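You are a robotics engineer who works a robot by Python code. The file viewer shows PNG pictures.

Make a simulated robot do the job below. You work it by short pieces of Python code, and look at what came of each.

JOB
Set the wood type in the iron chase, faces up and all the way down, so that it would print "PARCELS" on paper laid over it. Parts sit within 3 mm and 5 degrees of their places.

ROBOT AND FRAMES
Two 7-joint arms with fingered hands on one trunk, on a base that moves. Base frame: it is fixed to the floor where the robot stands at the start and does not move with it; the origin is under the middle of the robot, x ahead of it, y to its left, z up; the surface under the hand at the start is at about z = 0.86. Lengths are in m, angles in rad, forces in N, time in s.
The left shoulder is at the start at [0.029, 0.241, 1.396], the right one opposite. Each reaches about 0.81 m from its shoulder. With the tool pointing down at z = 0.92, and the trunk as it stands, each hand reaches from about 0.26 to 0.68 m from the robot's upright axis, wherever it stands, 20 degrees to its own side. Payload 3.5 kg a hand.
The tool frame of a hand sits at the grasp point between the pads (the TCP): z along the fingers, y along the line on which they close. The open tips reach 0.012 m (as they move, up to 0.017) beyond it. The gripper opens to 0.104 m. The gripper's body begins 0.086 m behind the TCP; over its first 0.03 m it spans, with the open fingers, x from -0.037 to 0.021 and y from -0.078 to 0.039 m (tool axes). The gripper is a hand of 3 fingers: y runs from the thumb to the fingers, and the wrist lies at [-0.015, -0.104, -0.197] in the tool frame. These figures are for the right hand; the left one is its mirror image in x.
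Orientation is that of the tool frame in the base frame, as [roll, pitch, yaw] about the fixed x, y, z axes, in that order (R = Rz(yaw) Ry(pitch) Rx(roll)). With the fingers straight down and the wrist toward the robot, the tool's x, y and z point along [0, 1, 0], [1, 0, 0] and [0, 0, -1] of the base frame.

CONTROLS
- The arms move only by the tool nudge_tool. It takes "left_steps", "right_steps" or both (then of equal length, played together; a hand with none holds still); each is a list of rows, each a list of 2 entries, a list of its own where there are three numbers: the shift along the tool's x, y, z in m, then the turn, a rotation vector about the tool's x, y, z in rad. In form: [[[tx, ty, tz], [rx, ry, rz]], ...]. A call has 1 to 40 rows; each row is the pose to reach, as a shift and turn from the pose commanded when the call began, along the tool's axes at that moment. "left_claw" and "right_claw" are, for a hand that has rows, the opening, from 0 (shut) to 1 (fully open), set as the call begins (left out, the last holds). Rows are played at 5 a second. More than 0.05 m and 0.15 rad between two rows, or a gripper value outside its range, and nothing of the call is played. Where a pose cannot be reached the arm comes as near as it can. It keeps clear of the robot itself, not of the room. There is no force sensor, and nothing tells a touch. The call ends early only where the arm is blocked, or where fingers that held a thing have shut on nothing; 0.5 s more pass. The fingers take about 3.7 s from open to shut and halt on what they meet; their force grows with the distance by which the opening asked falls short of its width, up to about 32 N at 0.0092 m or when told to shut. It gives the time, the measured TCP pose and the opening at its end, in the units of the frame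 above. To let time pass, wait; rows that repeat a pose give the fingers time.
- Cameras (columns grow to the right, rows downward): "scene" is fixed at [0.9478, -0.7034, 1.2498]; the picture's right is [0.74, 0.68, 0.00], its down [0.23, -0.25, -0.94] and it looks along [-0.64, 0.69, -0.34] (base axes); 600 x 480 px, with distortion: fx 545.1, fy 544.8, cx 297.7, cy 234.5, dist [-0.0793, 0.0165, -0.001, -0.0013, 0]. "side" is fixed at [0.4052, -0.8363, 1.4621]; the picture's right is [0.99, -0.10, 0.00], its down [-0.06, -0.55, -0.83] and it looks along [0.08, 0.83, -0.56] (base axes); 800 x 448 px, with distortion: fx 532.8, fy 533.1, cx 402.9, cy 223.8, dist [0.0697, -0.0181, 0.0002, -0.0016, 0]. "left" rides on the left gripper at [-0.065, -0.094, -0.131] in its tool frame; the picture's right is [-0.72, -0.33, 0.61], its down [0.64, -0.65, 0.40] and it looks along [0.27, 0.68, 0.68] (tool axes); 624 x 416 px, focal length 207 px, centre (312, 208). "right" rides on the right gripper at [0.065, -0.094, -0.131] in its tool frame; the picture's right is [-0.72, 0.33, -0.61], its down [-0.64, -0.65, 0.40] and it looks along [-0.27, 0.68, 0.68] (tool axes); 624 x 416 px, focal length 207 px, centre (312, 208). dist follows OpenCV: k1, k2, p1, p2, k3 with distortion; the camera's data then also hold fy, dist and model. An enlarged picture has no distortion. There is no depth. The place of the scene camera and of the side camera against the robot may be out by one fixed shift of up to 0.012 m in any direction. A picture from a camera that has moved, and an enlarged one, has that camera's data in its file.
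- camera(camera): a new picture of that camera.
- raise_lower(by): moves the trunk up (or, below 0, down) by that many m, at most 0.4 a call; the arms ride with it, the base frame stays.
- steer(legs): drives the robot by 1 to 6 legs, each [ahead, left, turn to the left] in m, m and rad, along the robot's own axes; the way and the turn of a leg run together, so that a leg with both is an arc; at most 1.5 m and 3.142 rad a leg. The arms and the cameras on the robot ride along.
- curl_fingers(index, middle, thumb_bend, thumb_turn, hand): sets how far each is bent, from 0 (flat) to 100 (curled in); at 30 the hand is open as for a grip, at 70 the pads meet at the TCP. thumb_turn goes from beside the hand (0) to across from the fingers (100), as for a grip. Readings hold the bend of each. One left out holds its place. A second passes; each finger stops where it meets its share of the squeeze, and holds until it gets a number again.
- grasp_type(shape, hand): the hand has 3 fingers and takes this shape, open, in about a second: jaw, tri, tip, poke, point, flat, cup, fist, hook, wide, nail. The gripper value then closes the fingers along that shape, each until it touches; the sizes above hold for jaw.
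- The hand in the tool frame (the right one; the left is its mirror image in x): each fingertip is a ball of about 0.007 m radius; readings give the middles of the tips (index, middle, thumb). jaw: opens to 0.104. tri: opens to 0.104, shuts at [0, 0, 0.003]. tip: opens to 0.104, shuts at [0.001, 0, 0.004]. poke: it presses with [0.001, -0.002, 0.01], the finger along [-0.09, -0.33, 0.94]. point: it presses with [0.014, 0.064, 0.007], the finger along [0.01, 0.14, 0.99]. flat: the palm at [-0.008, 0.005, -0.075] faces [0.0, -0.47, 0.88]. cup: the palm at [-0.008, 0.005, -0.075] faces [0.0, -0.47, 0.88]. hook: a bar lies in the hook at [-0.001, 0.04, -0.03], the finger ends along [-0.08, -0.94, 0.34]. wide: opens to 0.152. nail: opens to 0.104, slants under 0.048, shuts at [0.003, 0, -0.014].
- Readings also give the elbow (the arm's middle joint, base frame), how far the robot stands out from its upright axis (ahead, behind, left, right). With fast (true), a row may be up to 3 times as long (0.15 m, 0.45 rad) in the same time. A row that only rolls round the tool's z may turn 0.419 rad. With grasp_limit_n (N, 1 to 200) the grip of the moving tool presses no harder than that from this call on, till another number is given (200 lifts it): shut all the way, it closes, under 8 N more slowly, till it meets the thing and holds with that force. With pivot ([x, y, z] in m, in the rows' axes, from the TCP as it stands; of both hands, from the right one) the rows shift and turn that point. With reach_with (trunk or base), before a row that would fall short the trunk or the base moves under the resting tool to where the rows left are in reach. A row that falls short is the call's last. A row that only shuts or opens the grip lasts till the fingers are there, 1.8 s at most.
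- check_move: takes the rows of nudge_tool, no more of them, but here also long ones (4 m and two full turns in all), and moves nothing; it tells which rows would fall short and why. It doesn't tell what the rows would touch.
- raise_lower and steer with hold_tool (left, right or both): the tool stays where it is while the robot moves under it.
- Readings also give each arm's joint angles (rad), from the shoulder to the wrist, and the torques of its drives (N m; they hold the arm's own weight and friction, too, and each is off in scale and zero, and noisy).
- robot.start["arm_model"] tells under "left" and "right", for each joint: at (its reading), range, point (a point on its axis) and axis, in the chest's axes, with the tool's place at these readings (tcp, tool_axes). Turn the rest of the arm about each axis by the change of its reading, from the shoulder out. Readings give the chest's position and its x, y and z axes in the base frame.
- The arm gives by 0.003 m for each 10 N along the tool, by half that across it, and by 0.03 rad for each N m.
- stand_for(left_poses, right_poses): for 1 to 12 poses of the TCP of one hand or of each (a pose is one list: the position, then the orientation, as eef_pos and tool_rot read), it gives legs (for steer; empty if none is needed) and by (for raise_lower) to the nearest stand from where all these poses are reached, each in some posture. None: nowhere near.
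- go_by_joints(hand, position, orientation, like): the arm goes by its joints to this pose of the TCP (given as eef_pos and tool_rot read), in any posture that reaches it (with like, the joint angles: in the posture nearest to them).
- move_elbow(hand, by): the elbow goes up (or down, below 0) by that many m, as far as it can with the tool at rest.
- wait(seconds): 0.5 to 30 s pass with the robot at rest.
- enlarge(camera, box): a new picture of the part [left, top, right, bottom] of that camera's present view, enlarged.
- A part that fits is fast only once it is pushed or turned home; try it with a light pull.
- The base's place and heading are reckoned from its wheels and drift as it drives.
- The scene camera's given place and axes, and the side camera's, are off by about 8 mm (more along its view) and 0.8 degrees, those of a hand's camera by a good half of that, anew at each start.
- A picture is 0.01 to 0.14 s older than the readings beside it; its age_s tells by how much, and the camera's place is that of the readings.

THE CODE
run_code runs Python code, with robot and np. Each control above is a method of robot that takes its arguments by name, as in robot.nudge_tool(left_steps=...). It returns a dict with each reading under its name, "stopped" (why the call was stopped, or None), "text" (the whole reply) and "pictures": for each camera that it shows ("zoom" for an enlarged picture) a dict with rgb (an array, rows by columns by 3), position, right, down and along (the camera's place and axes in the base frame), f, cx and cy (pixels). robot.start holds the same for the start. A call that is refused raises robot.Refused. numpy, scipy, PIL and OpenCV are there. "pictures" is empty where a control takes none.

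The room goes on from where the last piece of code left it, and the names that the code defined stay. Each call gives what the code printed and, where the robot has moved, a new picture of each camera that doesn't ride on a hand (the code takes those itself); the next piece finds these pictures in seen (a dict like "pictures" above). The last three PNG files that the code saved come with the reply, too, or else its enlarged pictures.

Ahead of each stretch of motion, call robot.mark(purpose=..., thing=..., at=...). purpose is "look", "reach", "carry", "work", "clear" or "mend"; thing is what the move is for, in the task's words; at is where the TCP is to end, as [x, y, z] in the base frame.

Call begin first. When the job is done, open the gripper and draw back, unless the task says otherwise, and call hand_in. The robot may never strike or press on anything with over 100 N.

Request:
begin()

```text
The code runs in /workdir/runs/start0.
time: 0.0
left_eef_pos: [0.466, 0.0799, 1.1856]
left_tool_rot: [-3.141, -0.001, 1.571]
left_opening: 0.1035
left_shape: jaw
left_bend: [30.0, 30.0, 30.0, 97.0]
left_fingertips: [[-0.006, 0.0586, 0.0036], [0.0113, 0.0583, 0.0033], [-0.0005, -0.0593, 0.0016]]
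left_joint angles: [0.696, 0.028, -0.541, 1.995, 0.04, -2.004, 0.559]
left_joint torques: [10.11, -2.13, 2.9, 4.22, -0.24, 0.36, 0.11]
left_elbow: [0.2375, 0.2355, 1.1765]
right_eef_pos: [0.4068, -0.3012, 1.1906]
right_tool_rot: [-3.139, -0.001, 1.569]
right_opening: 0.1036
right_shape: jaw
right_bend: [30.0, 30.0, 30.0, 97.0]
right_fingertips: [[0.006, 0.0581, 0.0028], [-0.0111, 0.0593, 0.0045], [0.0, -0.059, 0.0019]]
right_joint angles: [0.4, 0.693, -0.037, 2.327, 0.686, -1.873, 0.501]
right_joint torques: [8.42, 4.67, 3.12, 2.08, -0.22, 0.6, 0.07]
right_elbow: [0.1406, -0.433, 1.1881]
trunk travel left (down, up): [-0.491, 0.263]
robot x, y, heading: [0.0011, -0.0003, 0.004]
stands out: [0.542, 0.24, 0.304, 0.507]
chest position: [0.0103, 0.0005, 1.3963]
chest axes: [[0.9997, 0.0, -0.0252], [0.0, 1.0, 0.0], [0.0252, 0.0, 0.9997]]
at 0 s; pictures: scene, side
```

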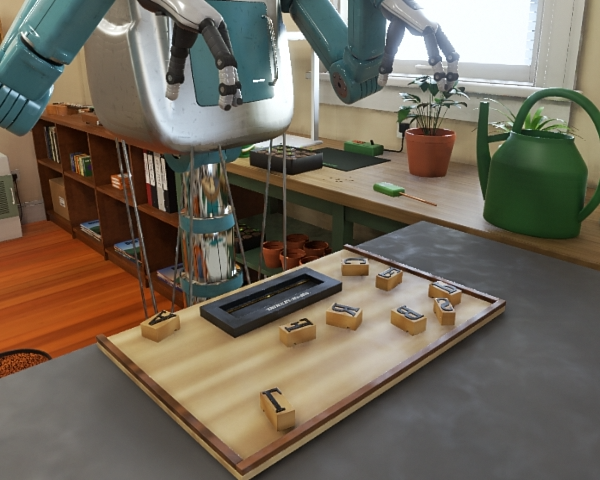

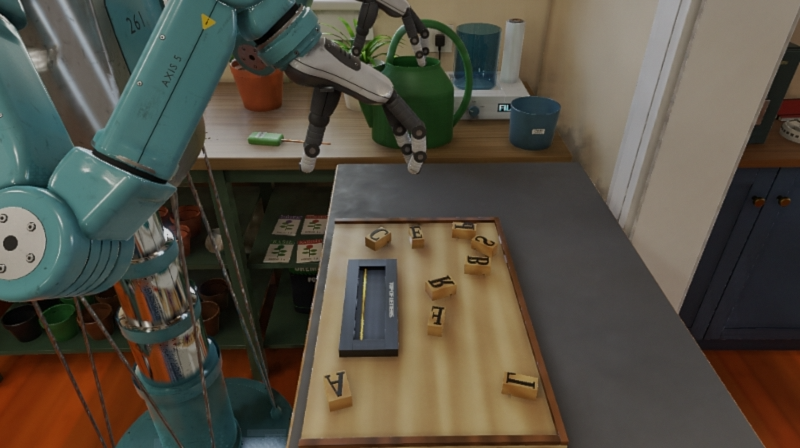

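```python
from PIL import Image
import cv2
print(robot.start.keys())
for k,v in robot.start['pictures'].items():
    print(k,{a:(b if a!='rgb' else b.shape) for a,b in v.items()})
z1=robot.enlarge(camera='side',box=[310,200,560,340])
z2=robot.enlarge(camera='side',box=[310,300,560,440])
z3=robot.enlarge(camera='scene',box=[180,240,360,360])
print(z1['text'])
print({a:(b if a!='rgb' else b.shape) for a,b in z1['pictures']['zoom'].items()})
print(robot.start['arm_model'])
```

```text
dict_keys(['stopped', 'text', 'time', 'left_eef_pos', 'left_tool_rot', 'left_opening', 'left_shape', 'left_bend', 'left_fingertips', 'left_joint angles', 'left_joint torques', 'left_elbow', 'right_eef_pos', 'right_tool_rot', 'right_opening', 'right_shape', 'right_bend', 'right_fingertips', 'right_joint angles', 'right_joint torques', 'right_elbow', 'trunk travel left (down, up)', 'robot x, y, heading', 'stands out', 'chest position', 'chest axes', 'pictures', 'arm_model'])
scene {'position': array([ 0.9478, -0.7034,  1.2498]), 'right': array([0.7365, 0.6765, 0.    ]), 'down': array([ 0.2329, -0.2536, -0.9389]), 'along': array([-0.6351,  0.6914, -0.3443]), 'f': 545.1, 'cx': 297.7, 'cy': 234.5, 'fy': 544.8, 'dist': array([-0.0793,  0.0165, -0.001 , -0.0013,  0.    ]), 'model': 'radial', 'age_s': 0.105, 'rgb': (480, 600, 3)}
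right {'position': array([ 0.3121, -0.2359,  1.3216]), 'right': array([ 0.3273, -0.7188,  0.6134]), 'down': array([-0.6512, -0.6419, -0.4049]), 'along': array([ 0.6848, -0.2669, -0.6781]), 'f': 206.7, 'cx': 312.0, 'cy': 208.0, 'age_s': 0.086, 'rgb': (416, 624, 3)}
left {'position': array([0.3712, 0.0164, 1.3181]), 'right': array([-0.3261, -0.72  , -0.6125]), 'down': array([-0.6537,  0.6397, -0.4041]), 'along': array([ 0.6829,  0.2687, -0.6794]), 'f': 206.7, 'cx': 312.0, 'cy': 208.0, 'age_s': 0.1, 'rgb': (416, 624, 3)}
side {'position': array([ 0.4052, -0.8363,  1.4621]), 'right': array([ 0.9949, -0.1014,  0.    ]), 'down': array([-0.0564, -0.5541, -0.8305]), 'along': array([ 0.0842,  0.8263, -0.557 ]), 'f': 532.8, 'cx': 402.9, 'cy': 223.8, 'fy': 533.1, 'dist': array([ 0.0697, -0.0181,  0.0002, -0.0016,  0.    ]), 'model': 'radial', 'age_s': 0.11, 'rgb': (448, 800, 3)}
3.21 times; it has an f, cx and cy of its own
{'position': array([ 0.4052, -0.8363,  1.4621]), 'right': array([ 0.9949, -0.1014,  0.    ]), 'down': array([-0.0564, -0.5541, -0.8305]), 'along': array([ 0.0842,  0.8263, -0.557 ]), 'f': 1710.6, 'cx': 297.5, 'cy': 76.3, 'age_s': 0.11, 'rgb': (448, 800, 3)}
{'left': {'at': [0.69691, 0.02775, -0.54192, 1.99526, 0.04102, -2.00277, 0.55851], 'range': [[-1.15192, 2.96706], [-0.40143, 2.56563], [-2.56563, 2.56563], [0.03491, 2.51327], [-2.86234, 2.86234], [-2.00713, 2.00713], [-3.00197, 3.00197]], 'point': [[0.02, 0.1735, 0.0], [0.02, 0.2405, 0.0], [0.078, 0.243, -0.0694], [0.2326, 0.2341, -0.2157], [0.2879, 0.1858, -0.1575], [0.3528, 0.0947, -0.0048], [0.387, 0.0947, -0.0479]], 'axis': [[0.0, -1.0, 0.0], [0.7668, 0.0, 0.6419], [-0.6416, -0.0278, 0.7665], [-0.3802, -0.8564, -0.3493], [-0.3429, 0.4812, -0.8068], [-0.415, -0.8481, -0.3295], [-0.6218, 0.0, 0.7832]], 'slides':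 [False, False, False, False, False, False, False], 'tcp': [0.4622, 0.0796, -0.1993], 'tool_axes': [[0.0, 1.0, 0.0], [0.9997, 0.0, 0.0252], [0.0252, 0.0, -0.9997]]}, 'right': {'at': [0.40055, 0.69307, -0.037, 2.32652, 0.68661, -1.87291, 0.50108], 'range': [[-1.15192, 2.96706], [-0.40143, 2.56563], [-2.56563, 2.56563], [0.03491, 2.51327], [-2.86234, 2.86234], [-2.00713, 2.00713], [-3.00197, 3.00197]], 'point': [[0.02, -0.1735, 0.0], [0.02, -0.2405, 0.0], [0.0471, -0.2983, -0.0641], [0.1372, -0.4324, -0.2031], [0.2037, -0.4043, -0.1435], [0.2928, -0.3174, -0.0009], [0.327, -0.3174, -0.0439]], 'axis': [[0.0, -1.0, 0.0], [-0.9209, 0.0, -0.3899], [0.3, -0.6389, -0.7084], [-0.2148, -0.7688, 0.6023], [0.4707, 0.4589, 0.7536], [0.3764, -0.8769, 0.2989], [0.6218, -0.0001, -0.7831]], 'slides': [False, False, False, False, False, False, False], 'tcp': [0.4022, -0.3023, -0.1954], 'tool_axes': [[-0.0001, 1.0, -0.0002], [0.9997, 0.0001, 0.0253], [0.0253, -0.0002, -0.9997]]}}
at 0 s; pictures: 002_zoom.png, 003_zoom.png, 004_zoom.png
```

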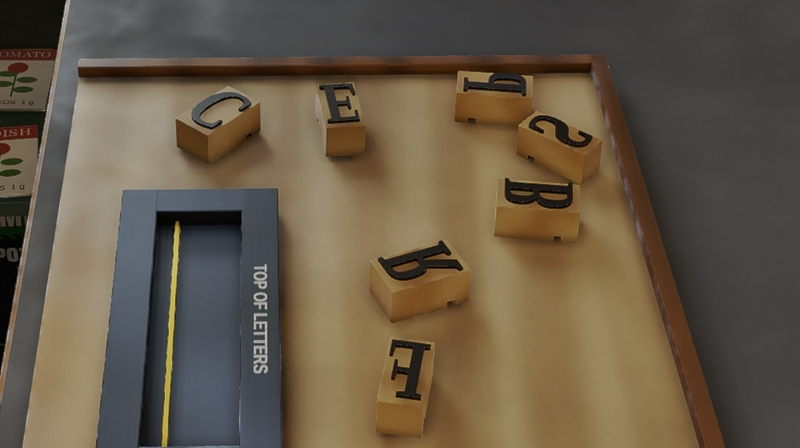

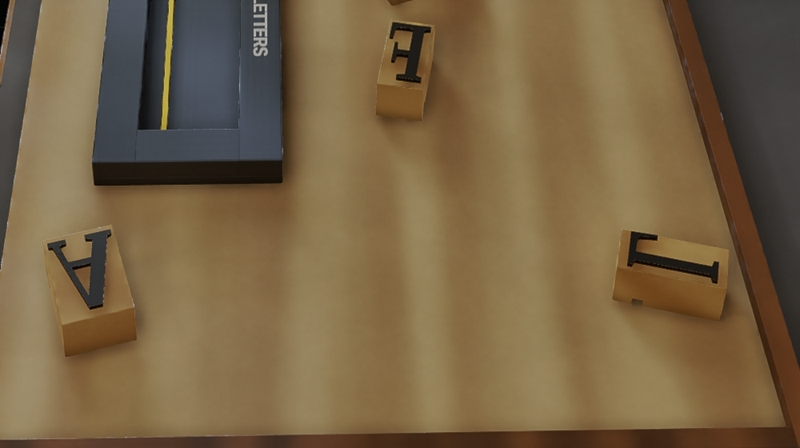

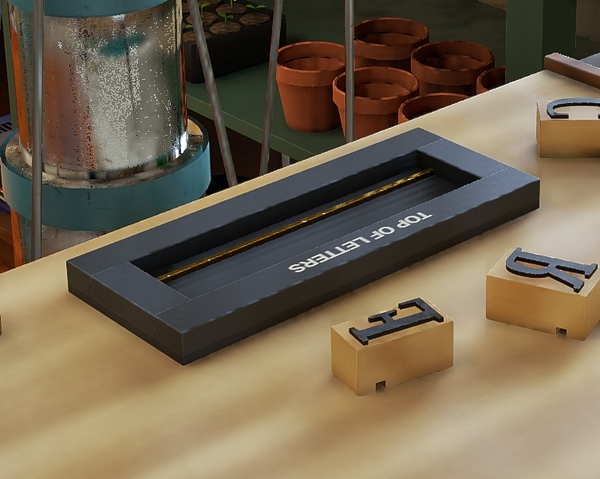

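```python
a=robot.camera(camera='left'); b=robot.camera(camera='right')
Image.fromarray(a['pictures']['left']['rgb']).resize((1248,832)).save('l.png')
Image.fromarray(b['pictures']['right']['rgb']).resize((1248,832)).save('r.png')
```

```text
at 0 s; pictures: l.png, r.png
```

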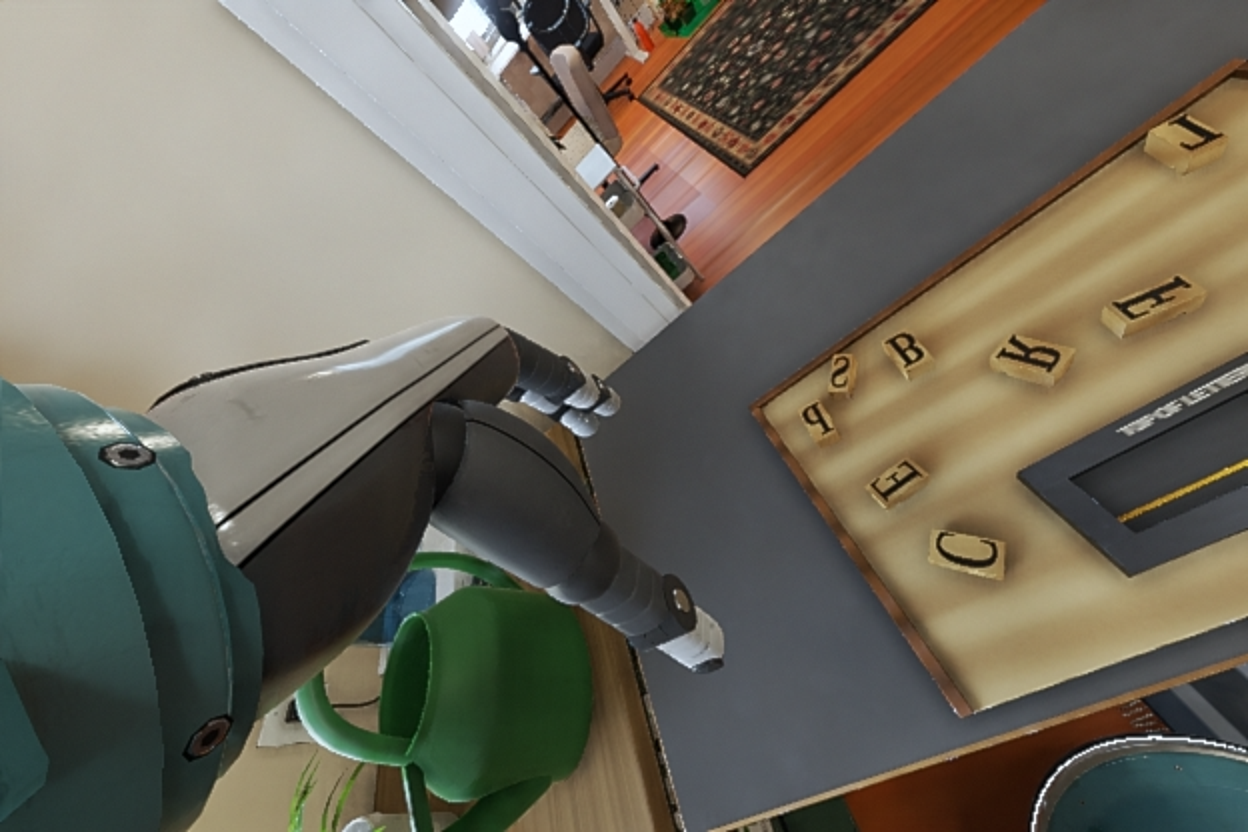

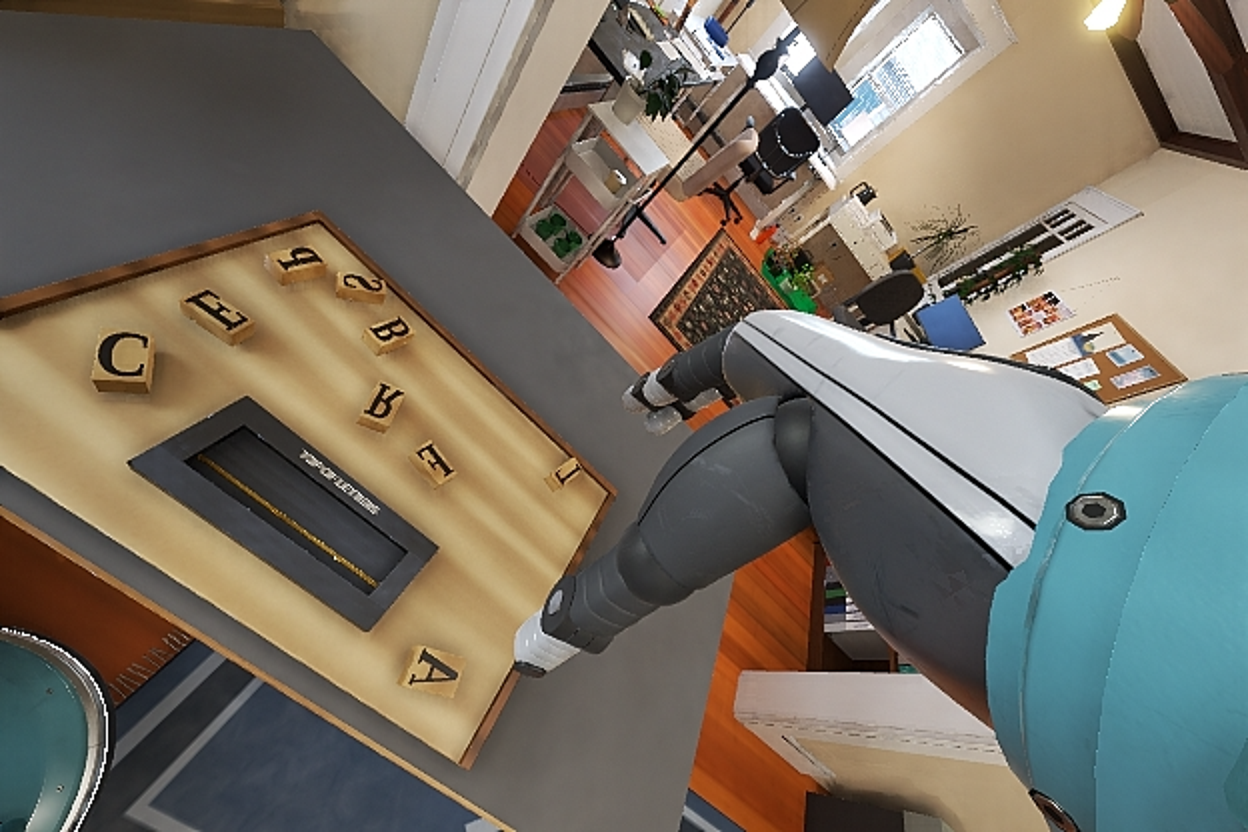

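```python
import pickle
def zoom(cam,box):
    return robot.enlarge(camera=cam,box=[int(x) for x in box])['pictures']['zoom']
def ray(p,u,v):
    x=(u-p['cx'])/p['f']; y=(v-p['cy'])/p.get('fy',p['f'])
    if 'dist' in p:
        K=np.array([[p['f'],0,p['cx']],[0,p['fy'],p['cy']],[0,0,1]])
        x,y=cv2.undistortPoints(np.array([[[u,v]]],float),K,np.array(p['dist']))[0,0]
    d=x*np.array(p['right'])+y*np.array(p['down'])+np.array(p['along'])
    return np.array(p['position']),d/np.linalg.norm(d)
def onz(p,u,v,z):
    o,d=ray(p,u,v); return o+d*(z-o[2])/d[2]
def proj(p,P):
    P=np.atleast_2d(P)-np.array(p['position'])
    x=P@p['right'];y=P@p['down'];z=P@p['along']
    x=x/z;y=y/z
    if 'dist' in p:
        k1,k2,p1,p2,k3=p['dist'];r2=x*x+y*y;s=1+k1*r2+k2*r2*r2+k3*r2**3
        x,y=x*s+2*p1*x*y+p2*(r2+2*x*x),y*s+p1*(r2+2*y*y)+2*p2*x*y
    return np.stack([x*p['f']+p['cx'],y*p.get('fy',p['f'])+p['cy']],-1)
def tri(obs):
    A=np.zeros((3,3));b=np.zeros(3);R=[]
    for p,u,v in obs:
        o,d=ray(p,u,v);M=np.eye(3)-np.outer(d,d);A+=M;b+=M@o;R.append((o,M))
    X=np.linalg.solve(A,b)
    return X,[round(float(np.linalg.norm(M@(X-o))),4) for o,M in R]
def save(p,name,s=1):
    im=Image.fromarray(p['rgb'] if isinstance(p,dict) else p)
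    if s!=1: im=im.resize((int(im.width*s),int(im.height*s)),Image.LANCZOS)
    im.save(name)
Z={}
Z['side_ch']=zoom('side',[270,250,470,362])
Z['right_ch']=zoom('right',[50,190,240,320])
Z['left_ch']=zoom('left',[440,180,624,302])
for k in Z: save(Z[k],k+'.png',2); print(k,Z[k]['rgb'].shape,Z[k]['f'],Z[k]['cx'],Z[k]['cy'])
```

```text
side_ch (448, 800, 3) 2139.8 530.7 -104.3
right_ch (416, 624, 3) 661.6 846.4 57.6
left_ch (416, 624, 3) 701.1 -434.1 96.1
at 0 s; pictures: side_ch.png, right_ch.png, left_ch.png
```

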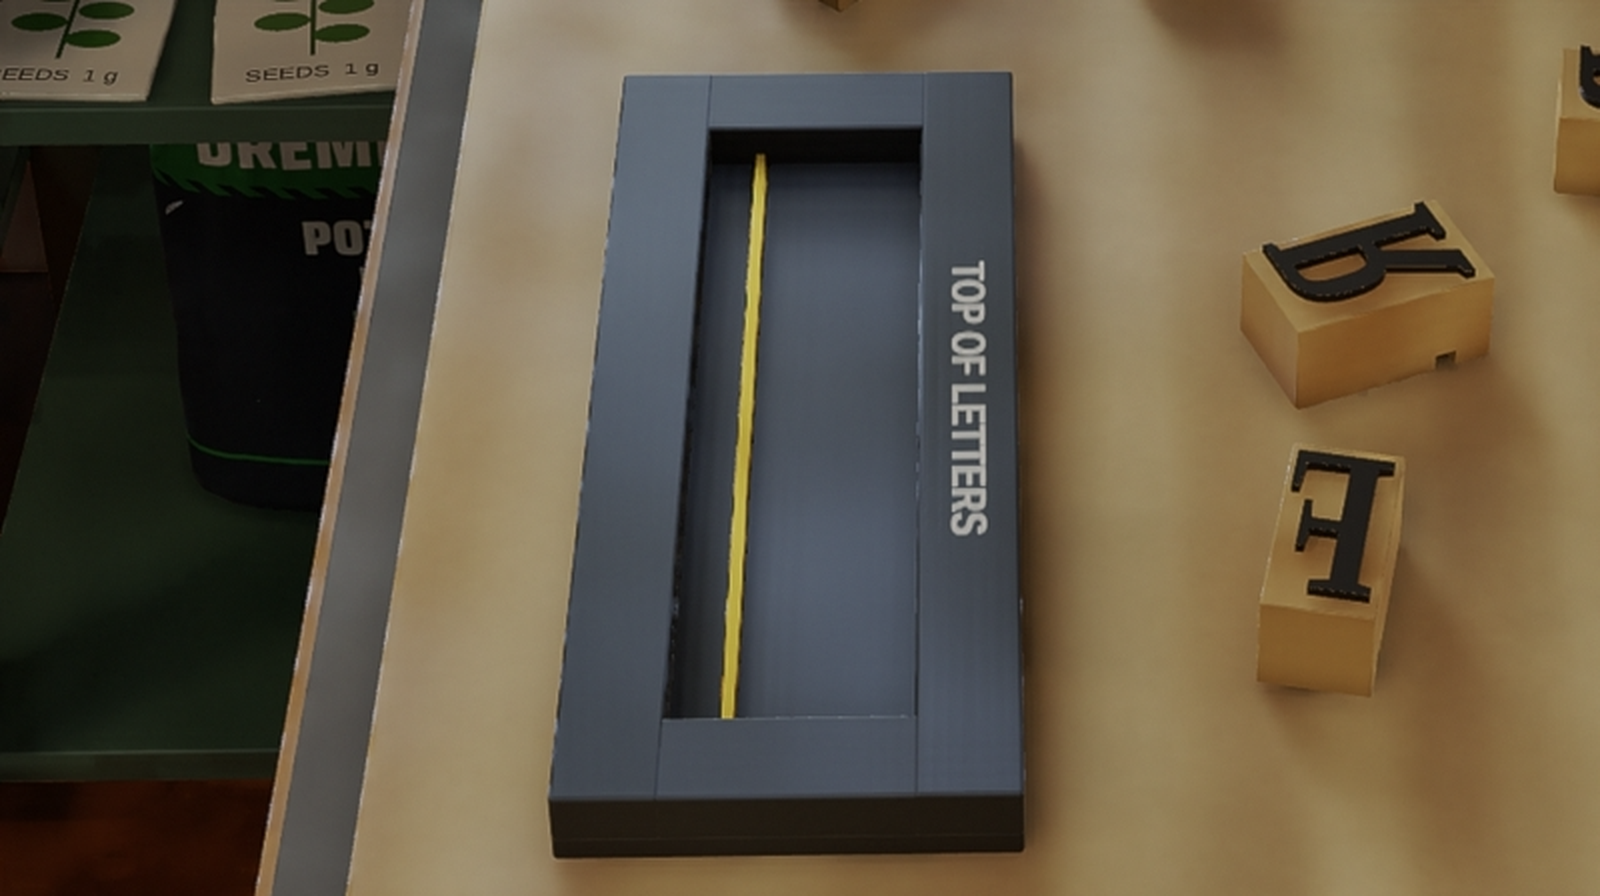

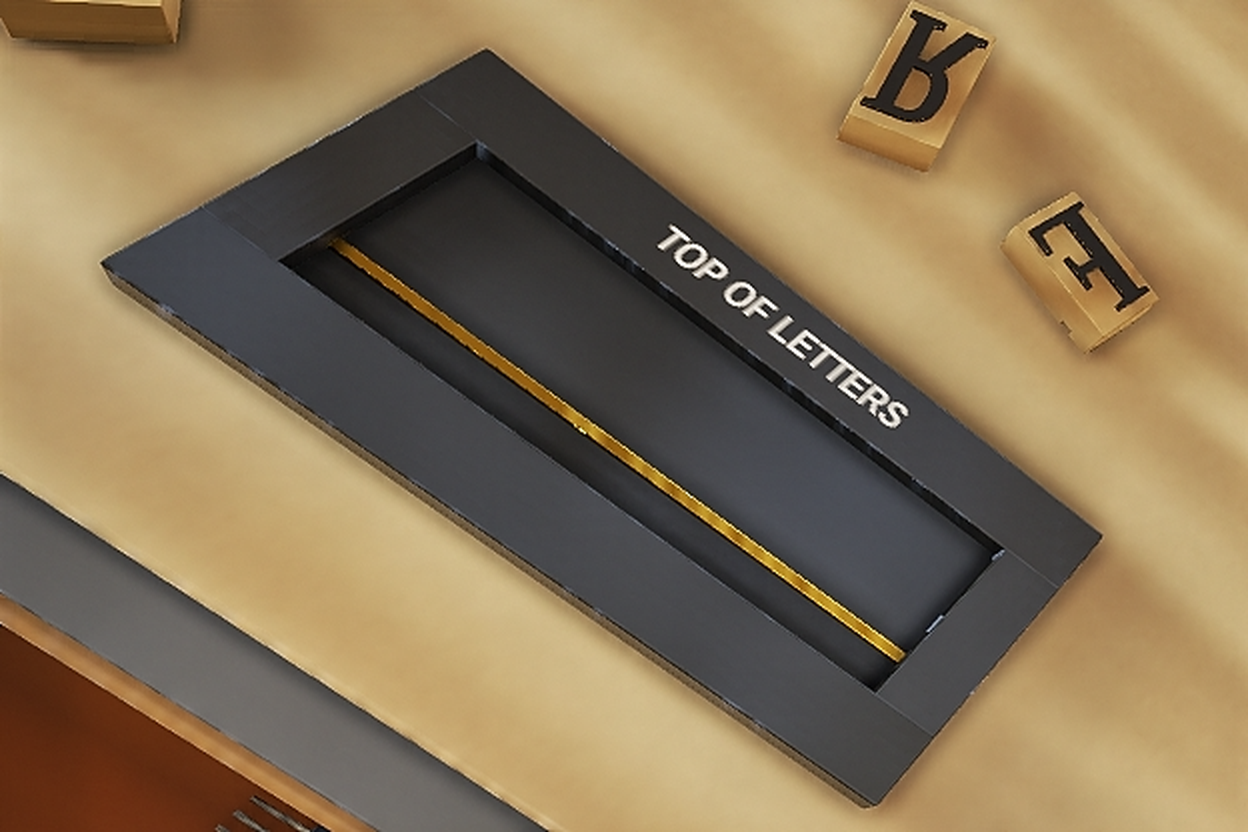

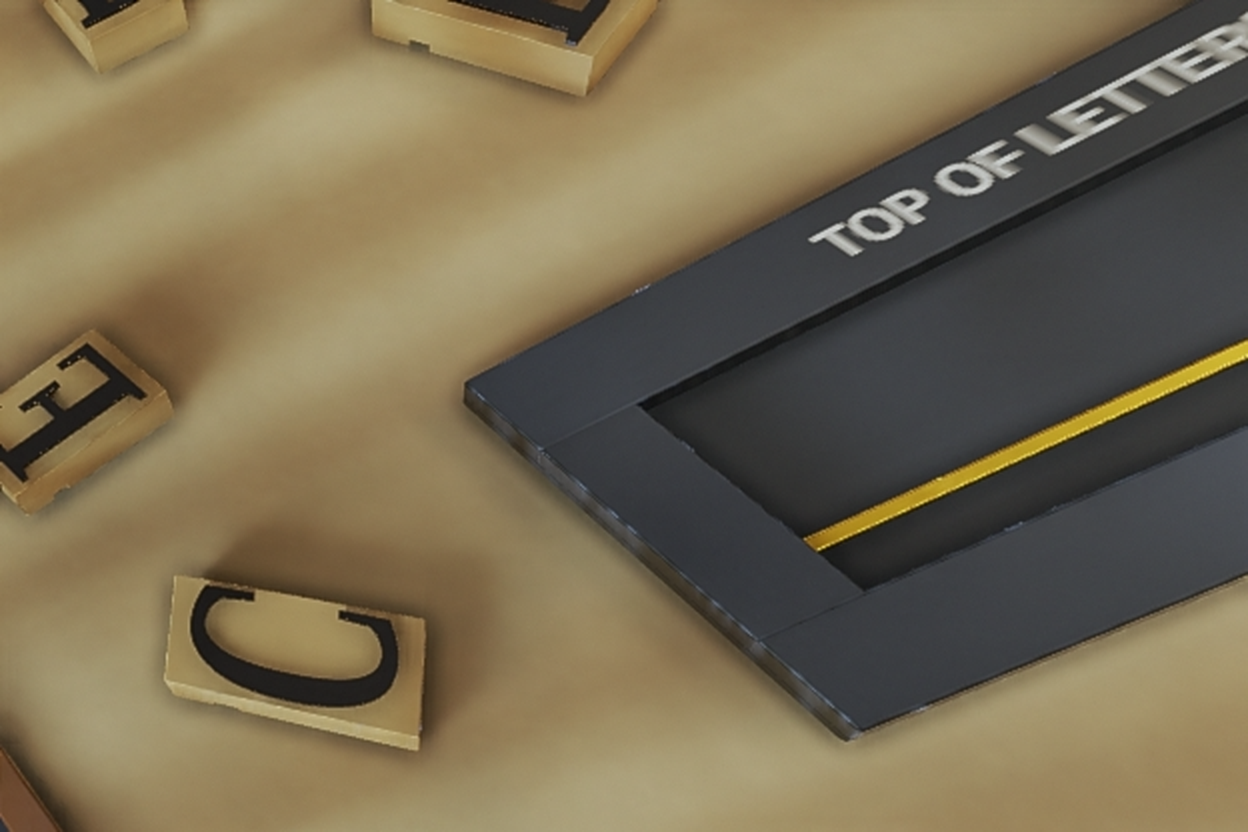

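```python
Z['scene_ch']=z3['pictures']['zoom']
OB={} # name -> list of (key,u,v)
def add(key,s,d):
    for n,(u,v) in d.items(): OB.setdefault(n,[]).append((key,u/s,v/s))
add('side_ch',2,dict(oNL=(625,75),oFL=(1012,71),oFR=(1024,793),oNR=(549,798),iNL=(709,128),iFL=(922,127),iFR=(916,715),iNR=(662,718)))
add('right_ch',2,dict(oNL=(102,263),oFL=(488,48),oFR=(1103,537),oNR=(877,806),iNL=(279,261),iFL=(478,141),iFR=(1004,550),iNR=(876,692)))
add('left_ch',2,dict(oNL=(861,731),oFL=(465,384),iNL=(866,590),iFL=(638,404)))
add('scene_ch',1,dict(oNL=(419,127),oFL=(540,179),oFR=(182,334),oNR=(67,260),iNL=(417,149),iFL=(480,178),iFR=(192,299),iNR=(129,262)))
for n,o in OB.items():
    X,e=tri([(Z[k],u,v) for k,u,v in o]); print(n,X.round(4),e)
Z['side_a']=zoom('side',[355,212,505,296])
Z['scene_a']=zoom('scene',[320,235,470,355])
Z['right_a']=zoom('right',[35,100,225,227])
for k in ['side_a','scene_a','right_a']: save(Z[k],k+'.png',2)
```

```text
oNL [ 0.3827 -0.0795  0.884 ] [0.0028, 0.0052, 0.0068, 0.0077]
oFL [ 0.4679 -0.0863  0.8835] [0.0028, 0.0048, 0.0064, 0.0062]
oFR [ 0.4517 -0.2947  0.8801] [0.0021, 0.0051, 0.0047]
oNR [ 0.3663 -0.2874  0.8807] [0.002, 0.0058, 0.0055]
iNL [ 0.4007 -0.1006  0.8842] [0.0026, 0.0051, 0.0067, 0.0073]
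iFL [ 0.4466 -0.1046  0.8841] [0.0028, 0.0047, 0.0062, 0.0058]
iFR [ 0.4336 -0.2734  0.8804] [0.0022, 0.0051, 0.0048]
iNR [ 0.3873 -0.2694  0.8801] [0.0018, 0.0052, 0.005]
at 0 s; pictures: side_a.png, scene_a.png, right_a.png
```

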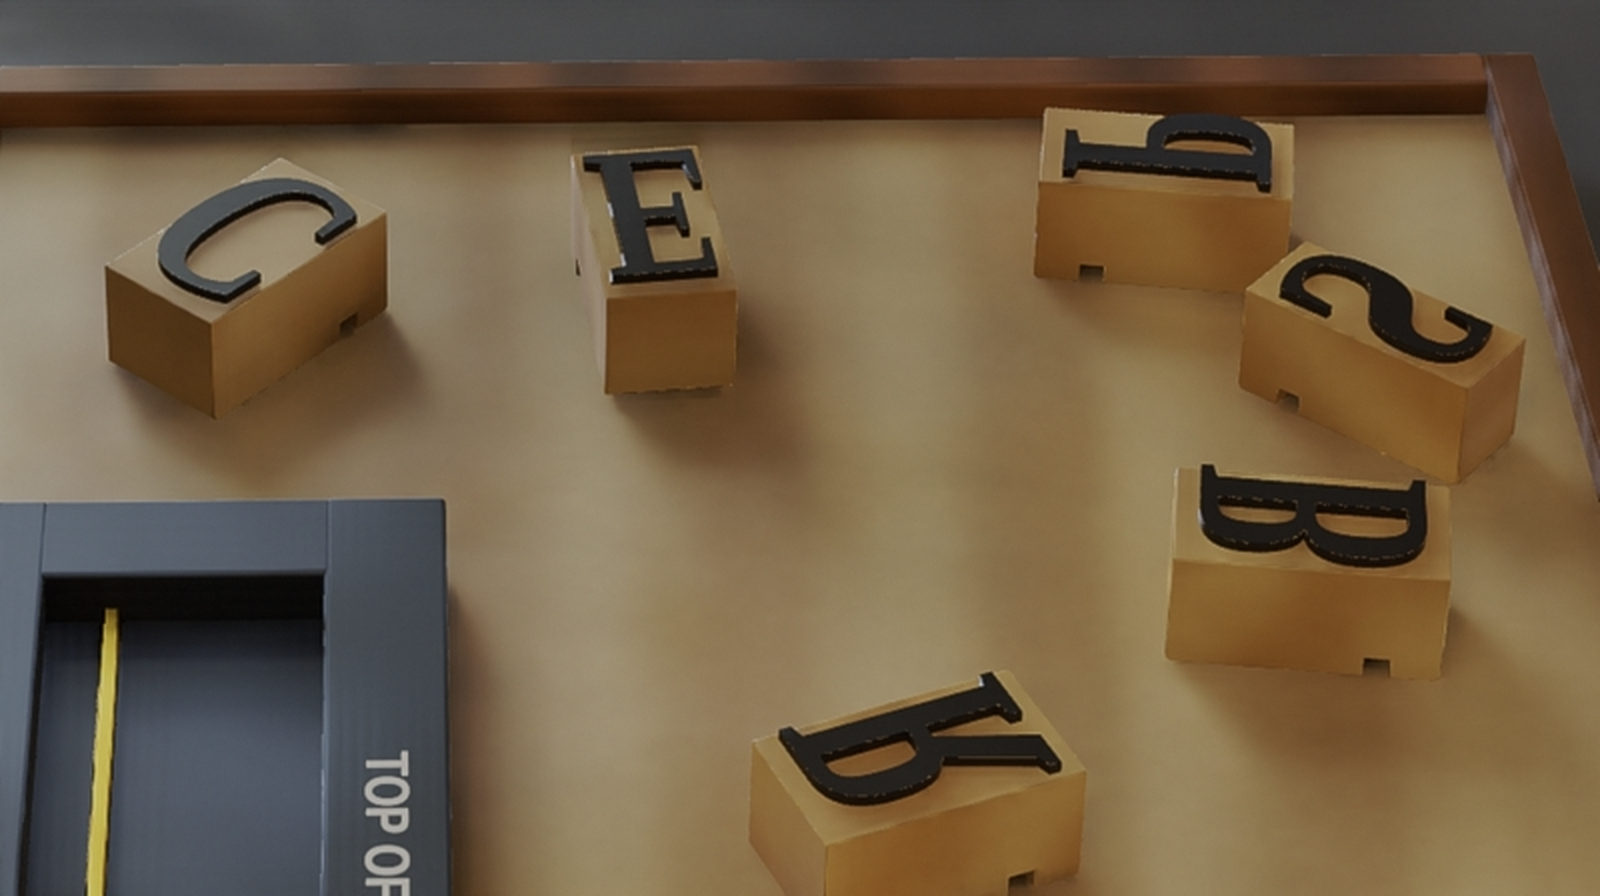

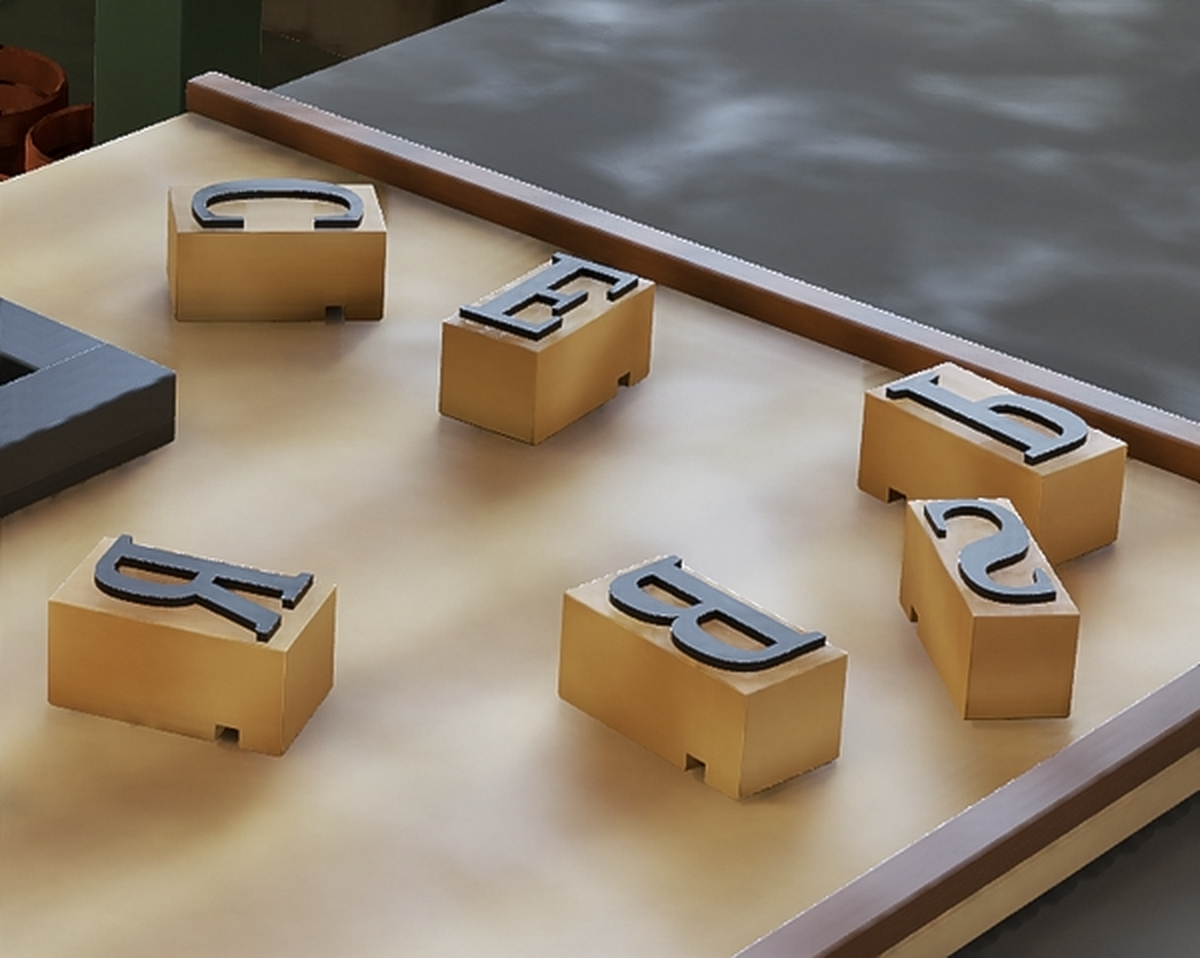

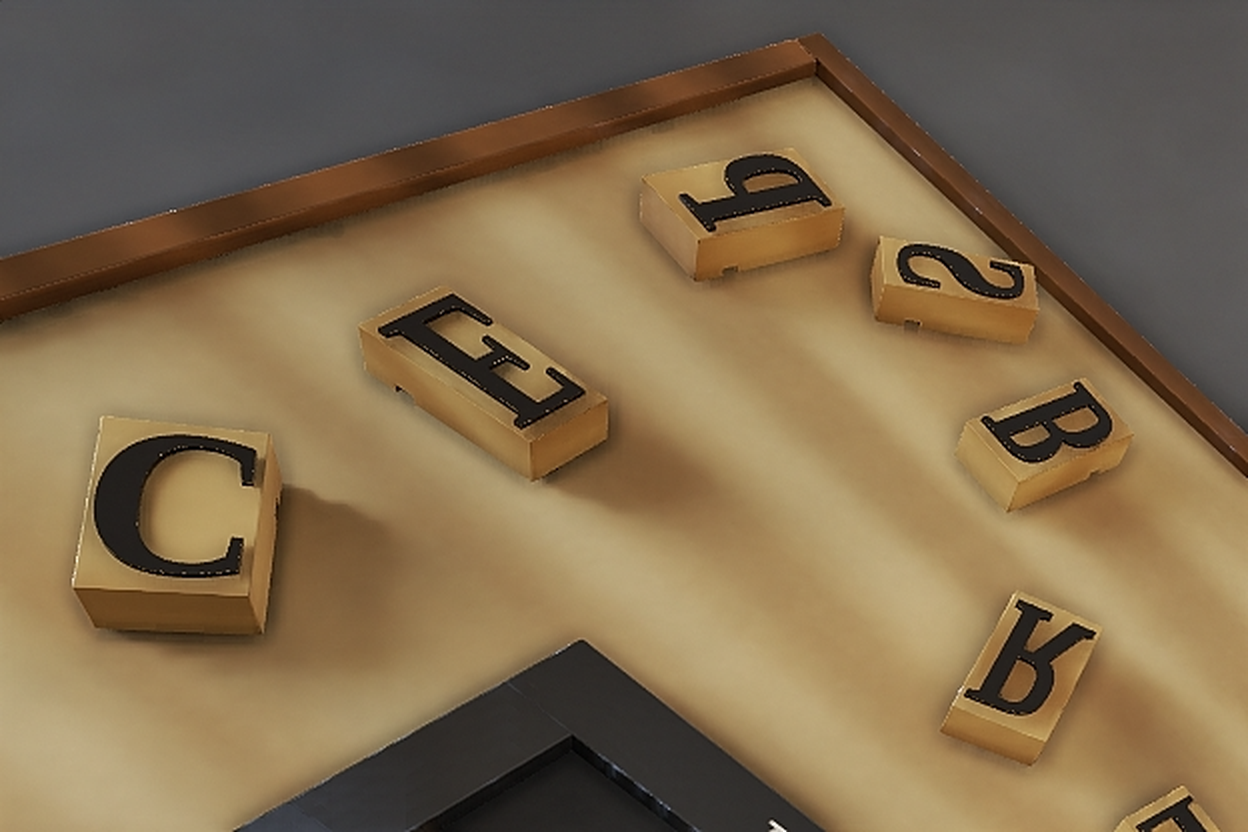

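```python
Z['side_b']=zoom('side',[310,335,560,448])
Z['scene_L']=zoom('scene',[220,365,340,461])
Z['scene_A']=zoom('scene',[110,280,230,376])
Z['right_A']=zoom('right',[165,300,270,370])
Z['right_L']=zoom('right',[225,200,330,270])
Z['left_a']=zoom('left',[370,145,560,300])
Z['left_L']=zoom('left',[520,30,624,100])
save(Z['side_b'],'side_b.png',2)
im=np.hstack([Z['scene_L']['rgb'],Z['scene_A']['rgb']]);save(im,'sc.png',1.5)
im=np.vstack([np.hstack([Z['right_A']['rgb'],Z['right_L']['rgb']]),np.hstack([Z['left_a']['rgb'],Z['left_L']['rgb']])]);save(im,'h.png',1.5)
for k in Z: print(k,Z[k]['rgb'].shape)
```

```text
side_ch (448, 800, 3)
right_ch (416, 624, 3)
left_ch (416, 624, 3)
scene_ch (479, 600, 3)
side_a (448, 800, 3)
scene_a (479, 600, 3)
right_a (416, 624, 3)
side_b (448, 800, 3)
scene_L (479, 600, 3)
scene_A (479, 600, 3)
right_A (416, 624, 3)
right_L (416, 624, 3)
left_a (416, 624, 3)
left_L (416, 624, 3)
at 0 s; pictures: side_b.png, sc.png, h.png
```

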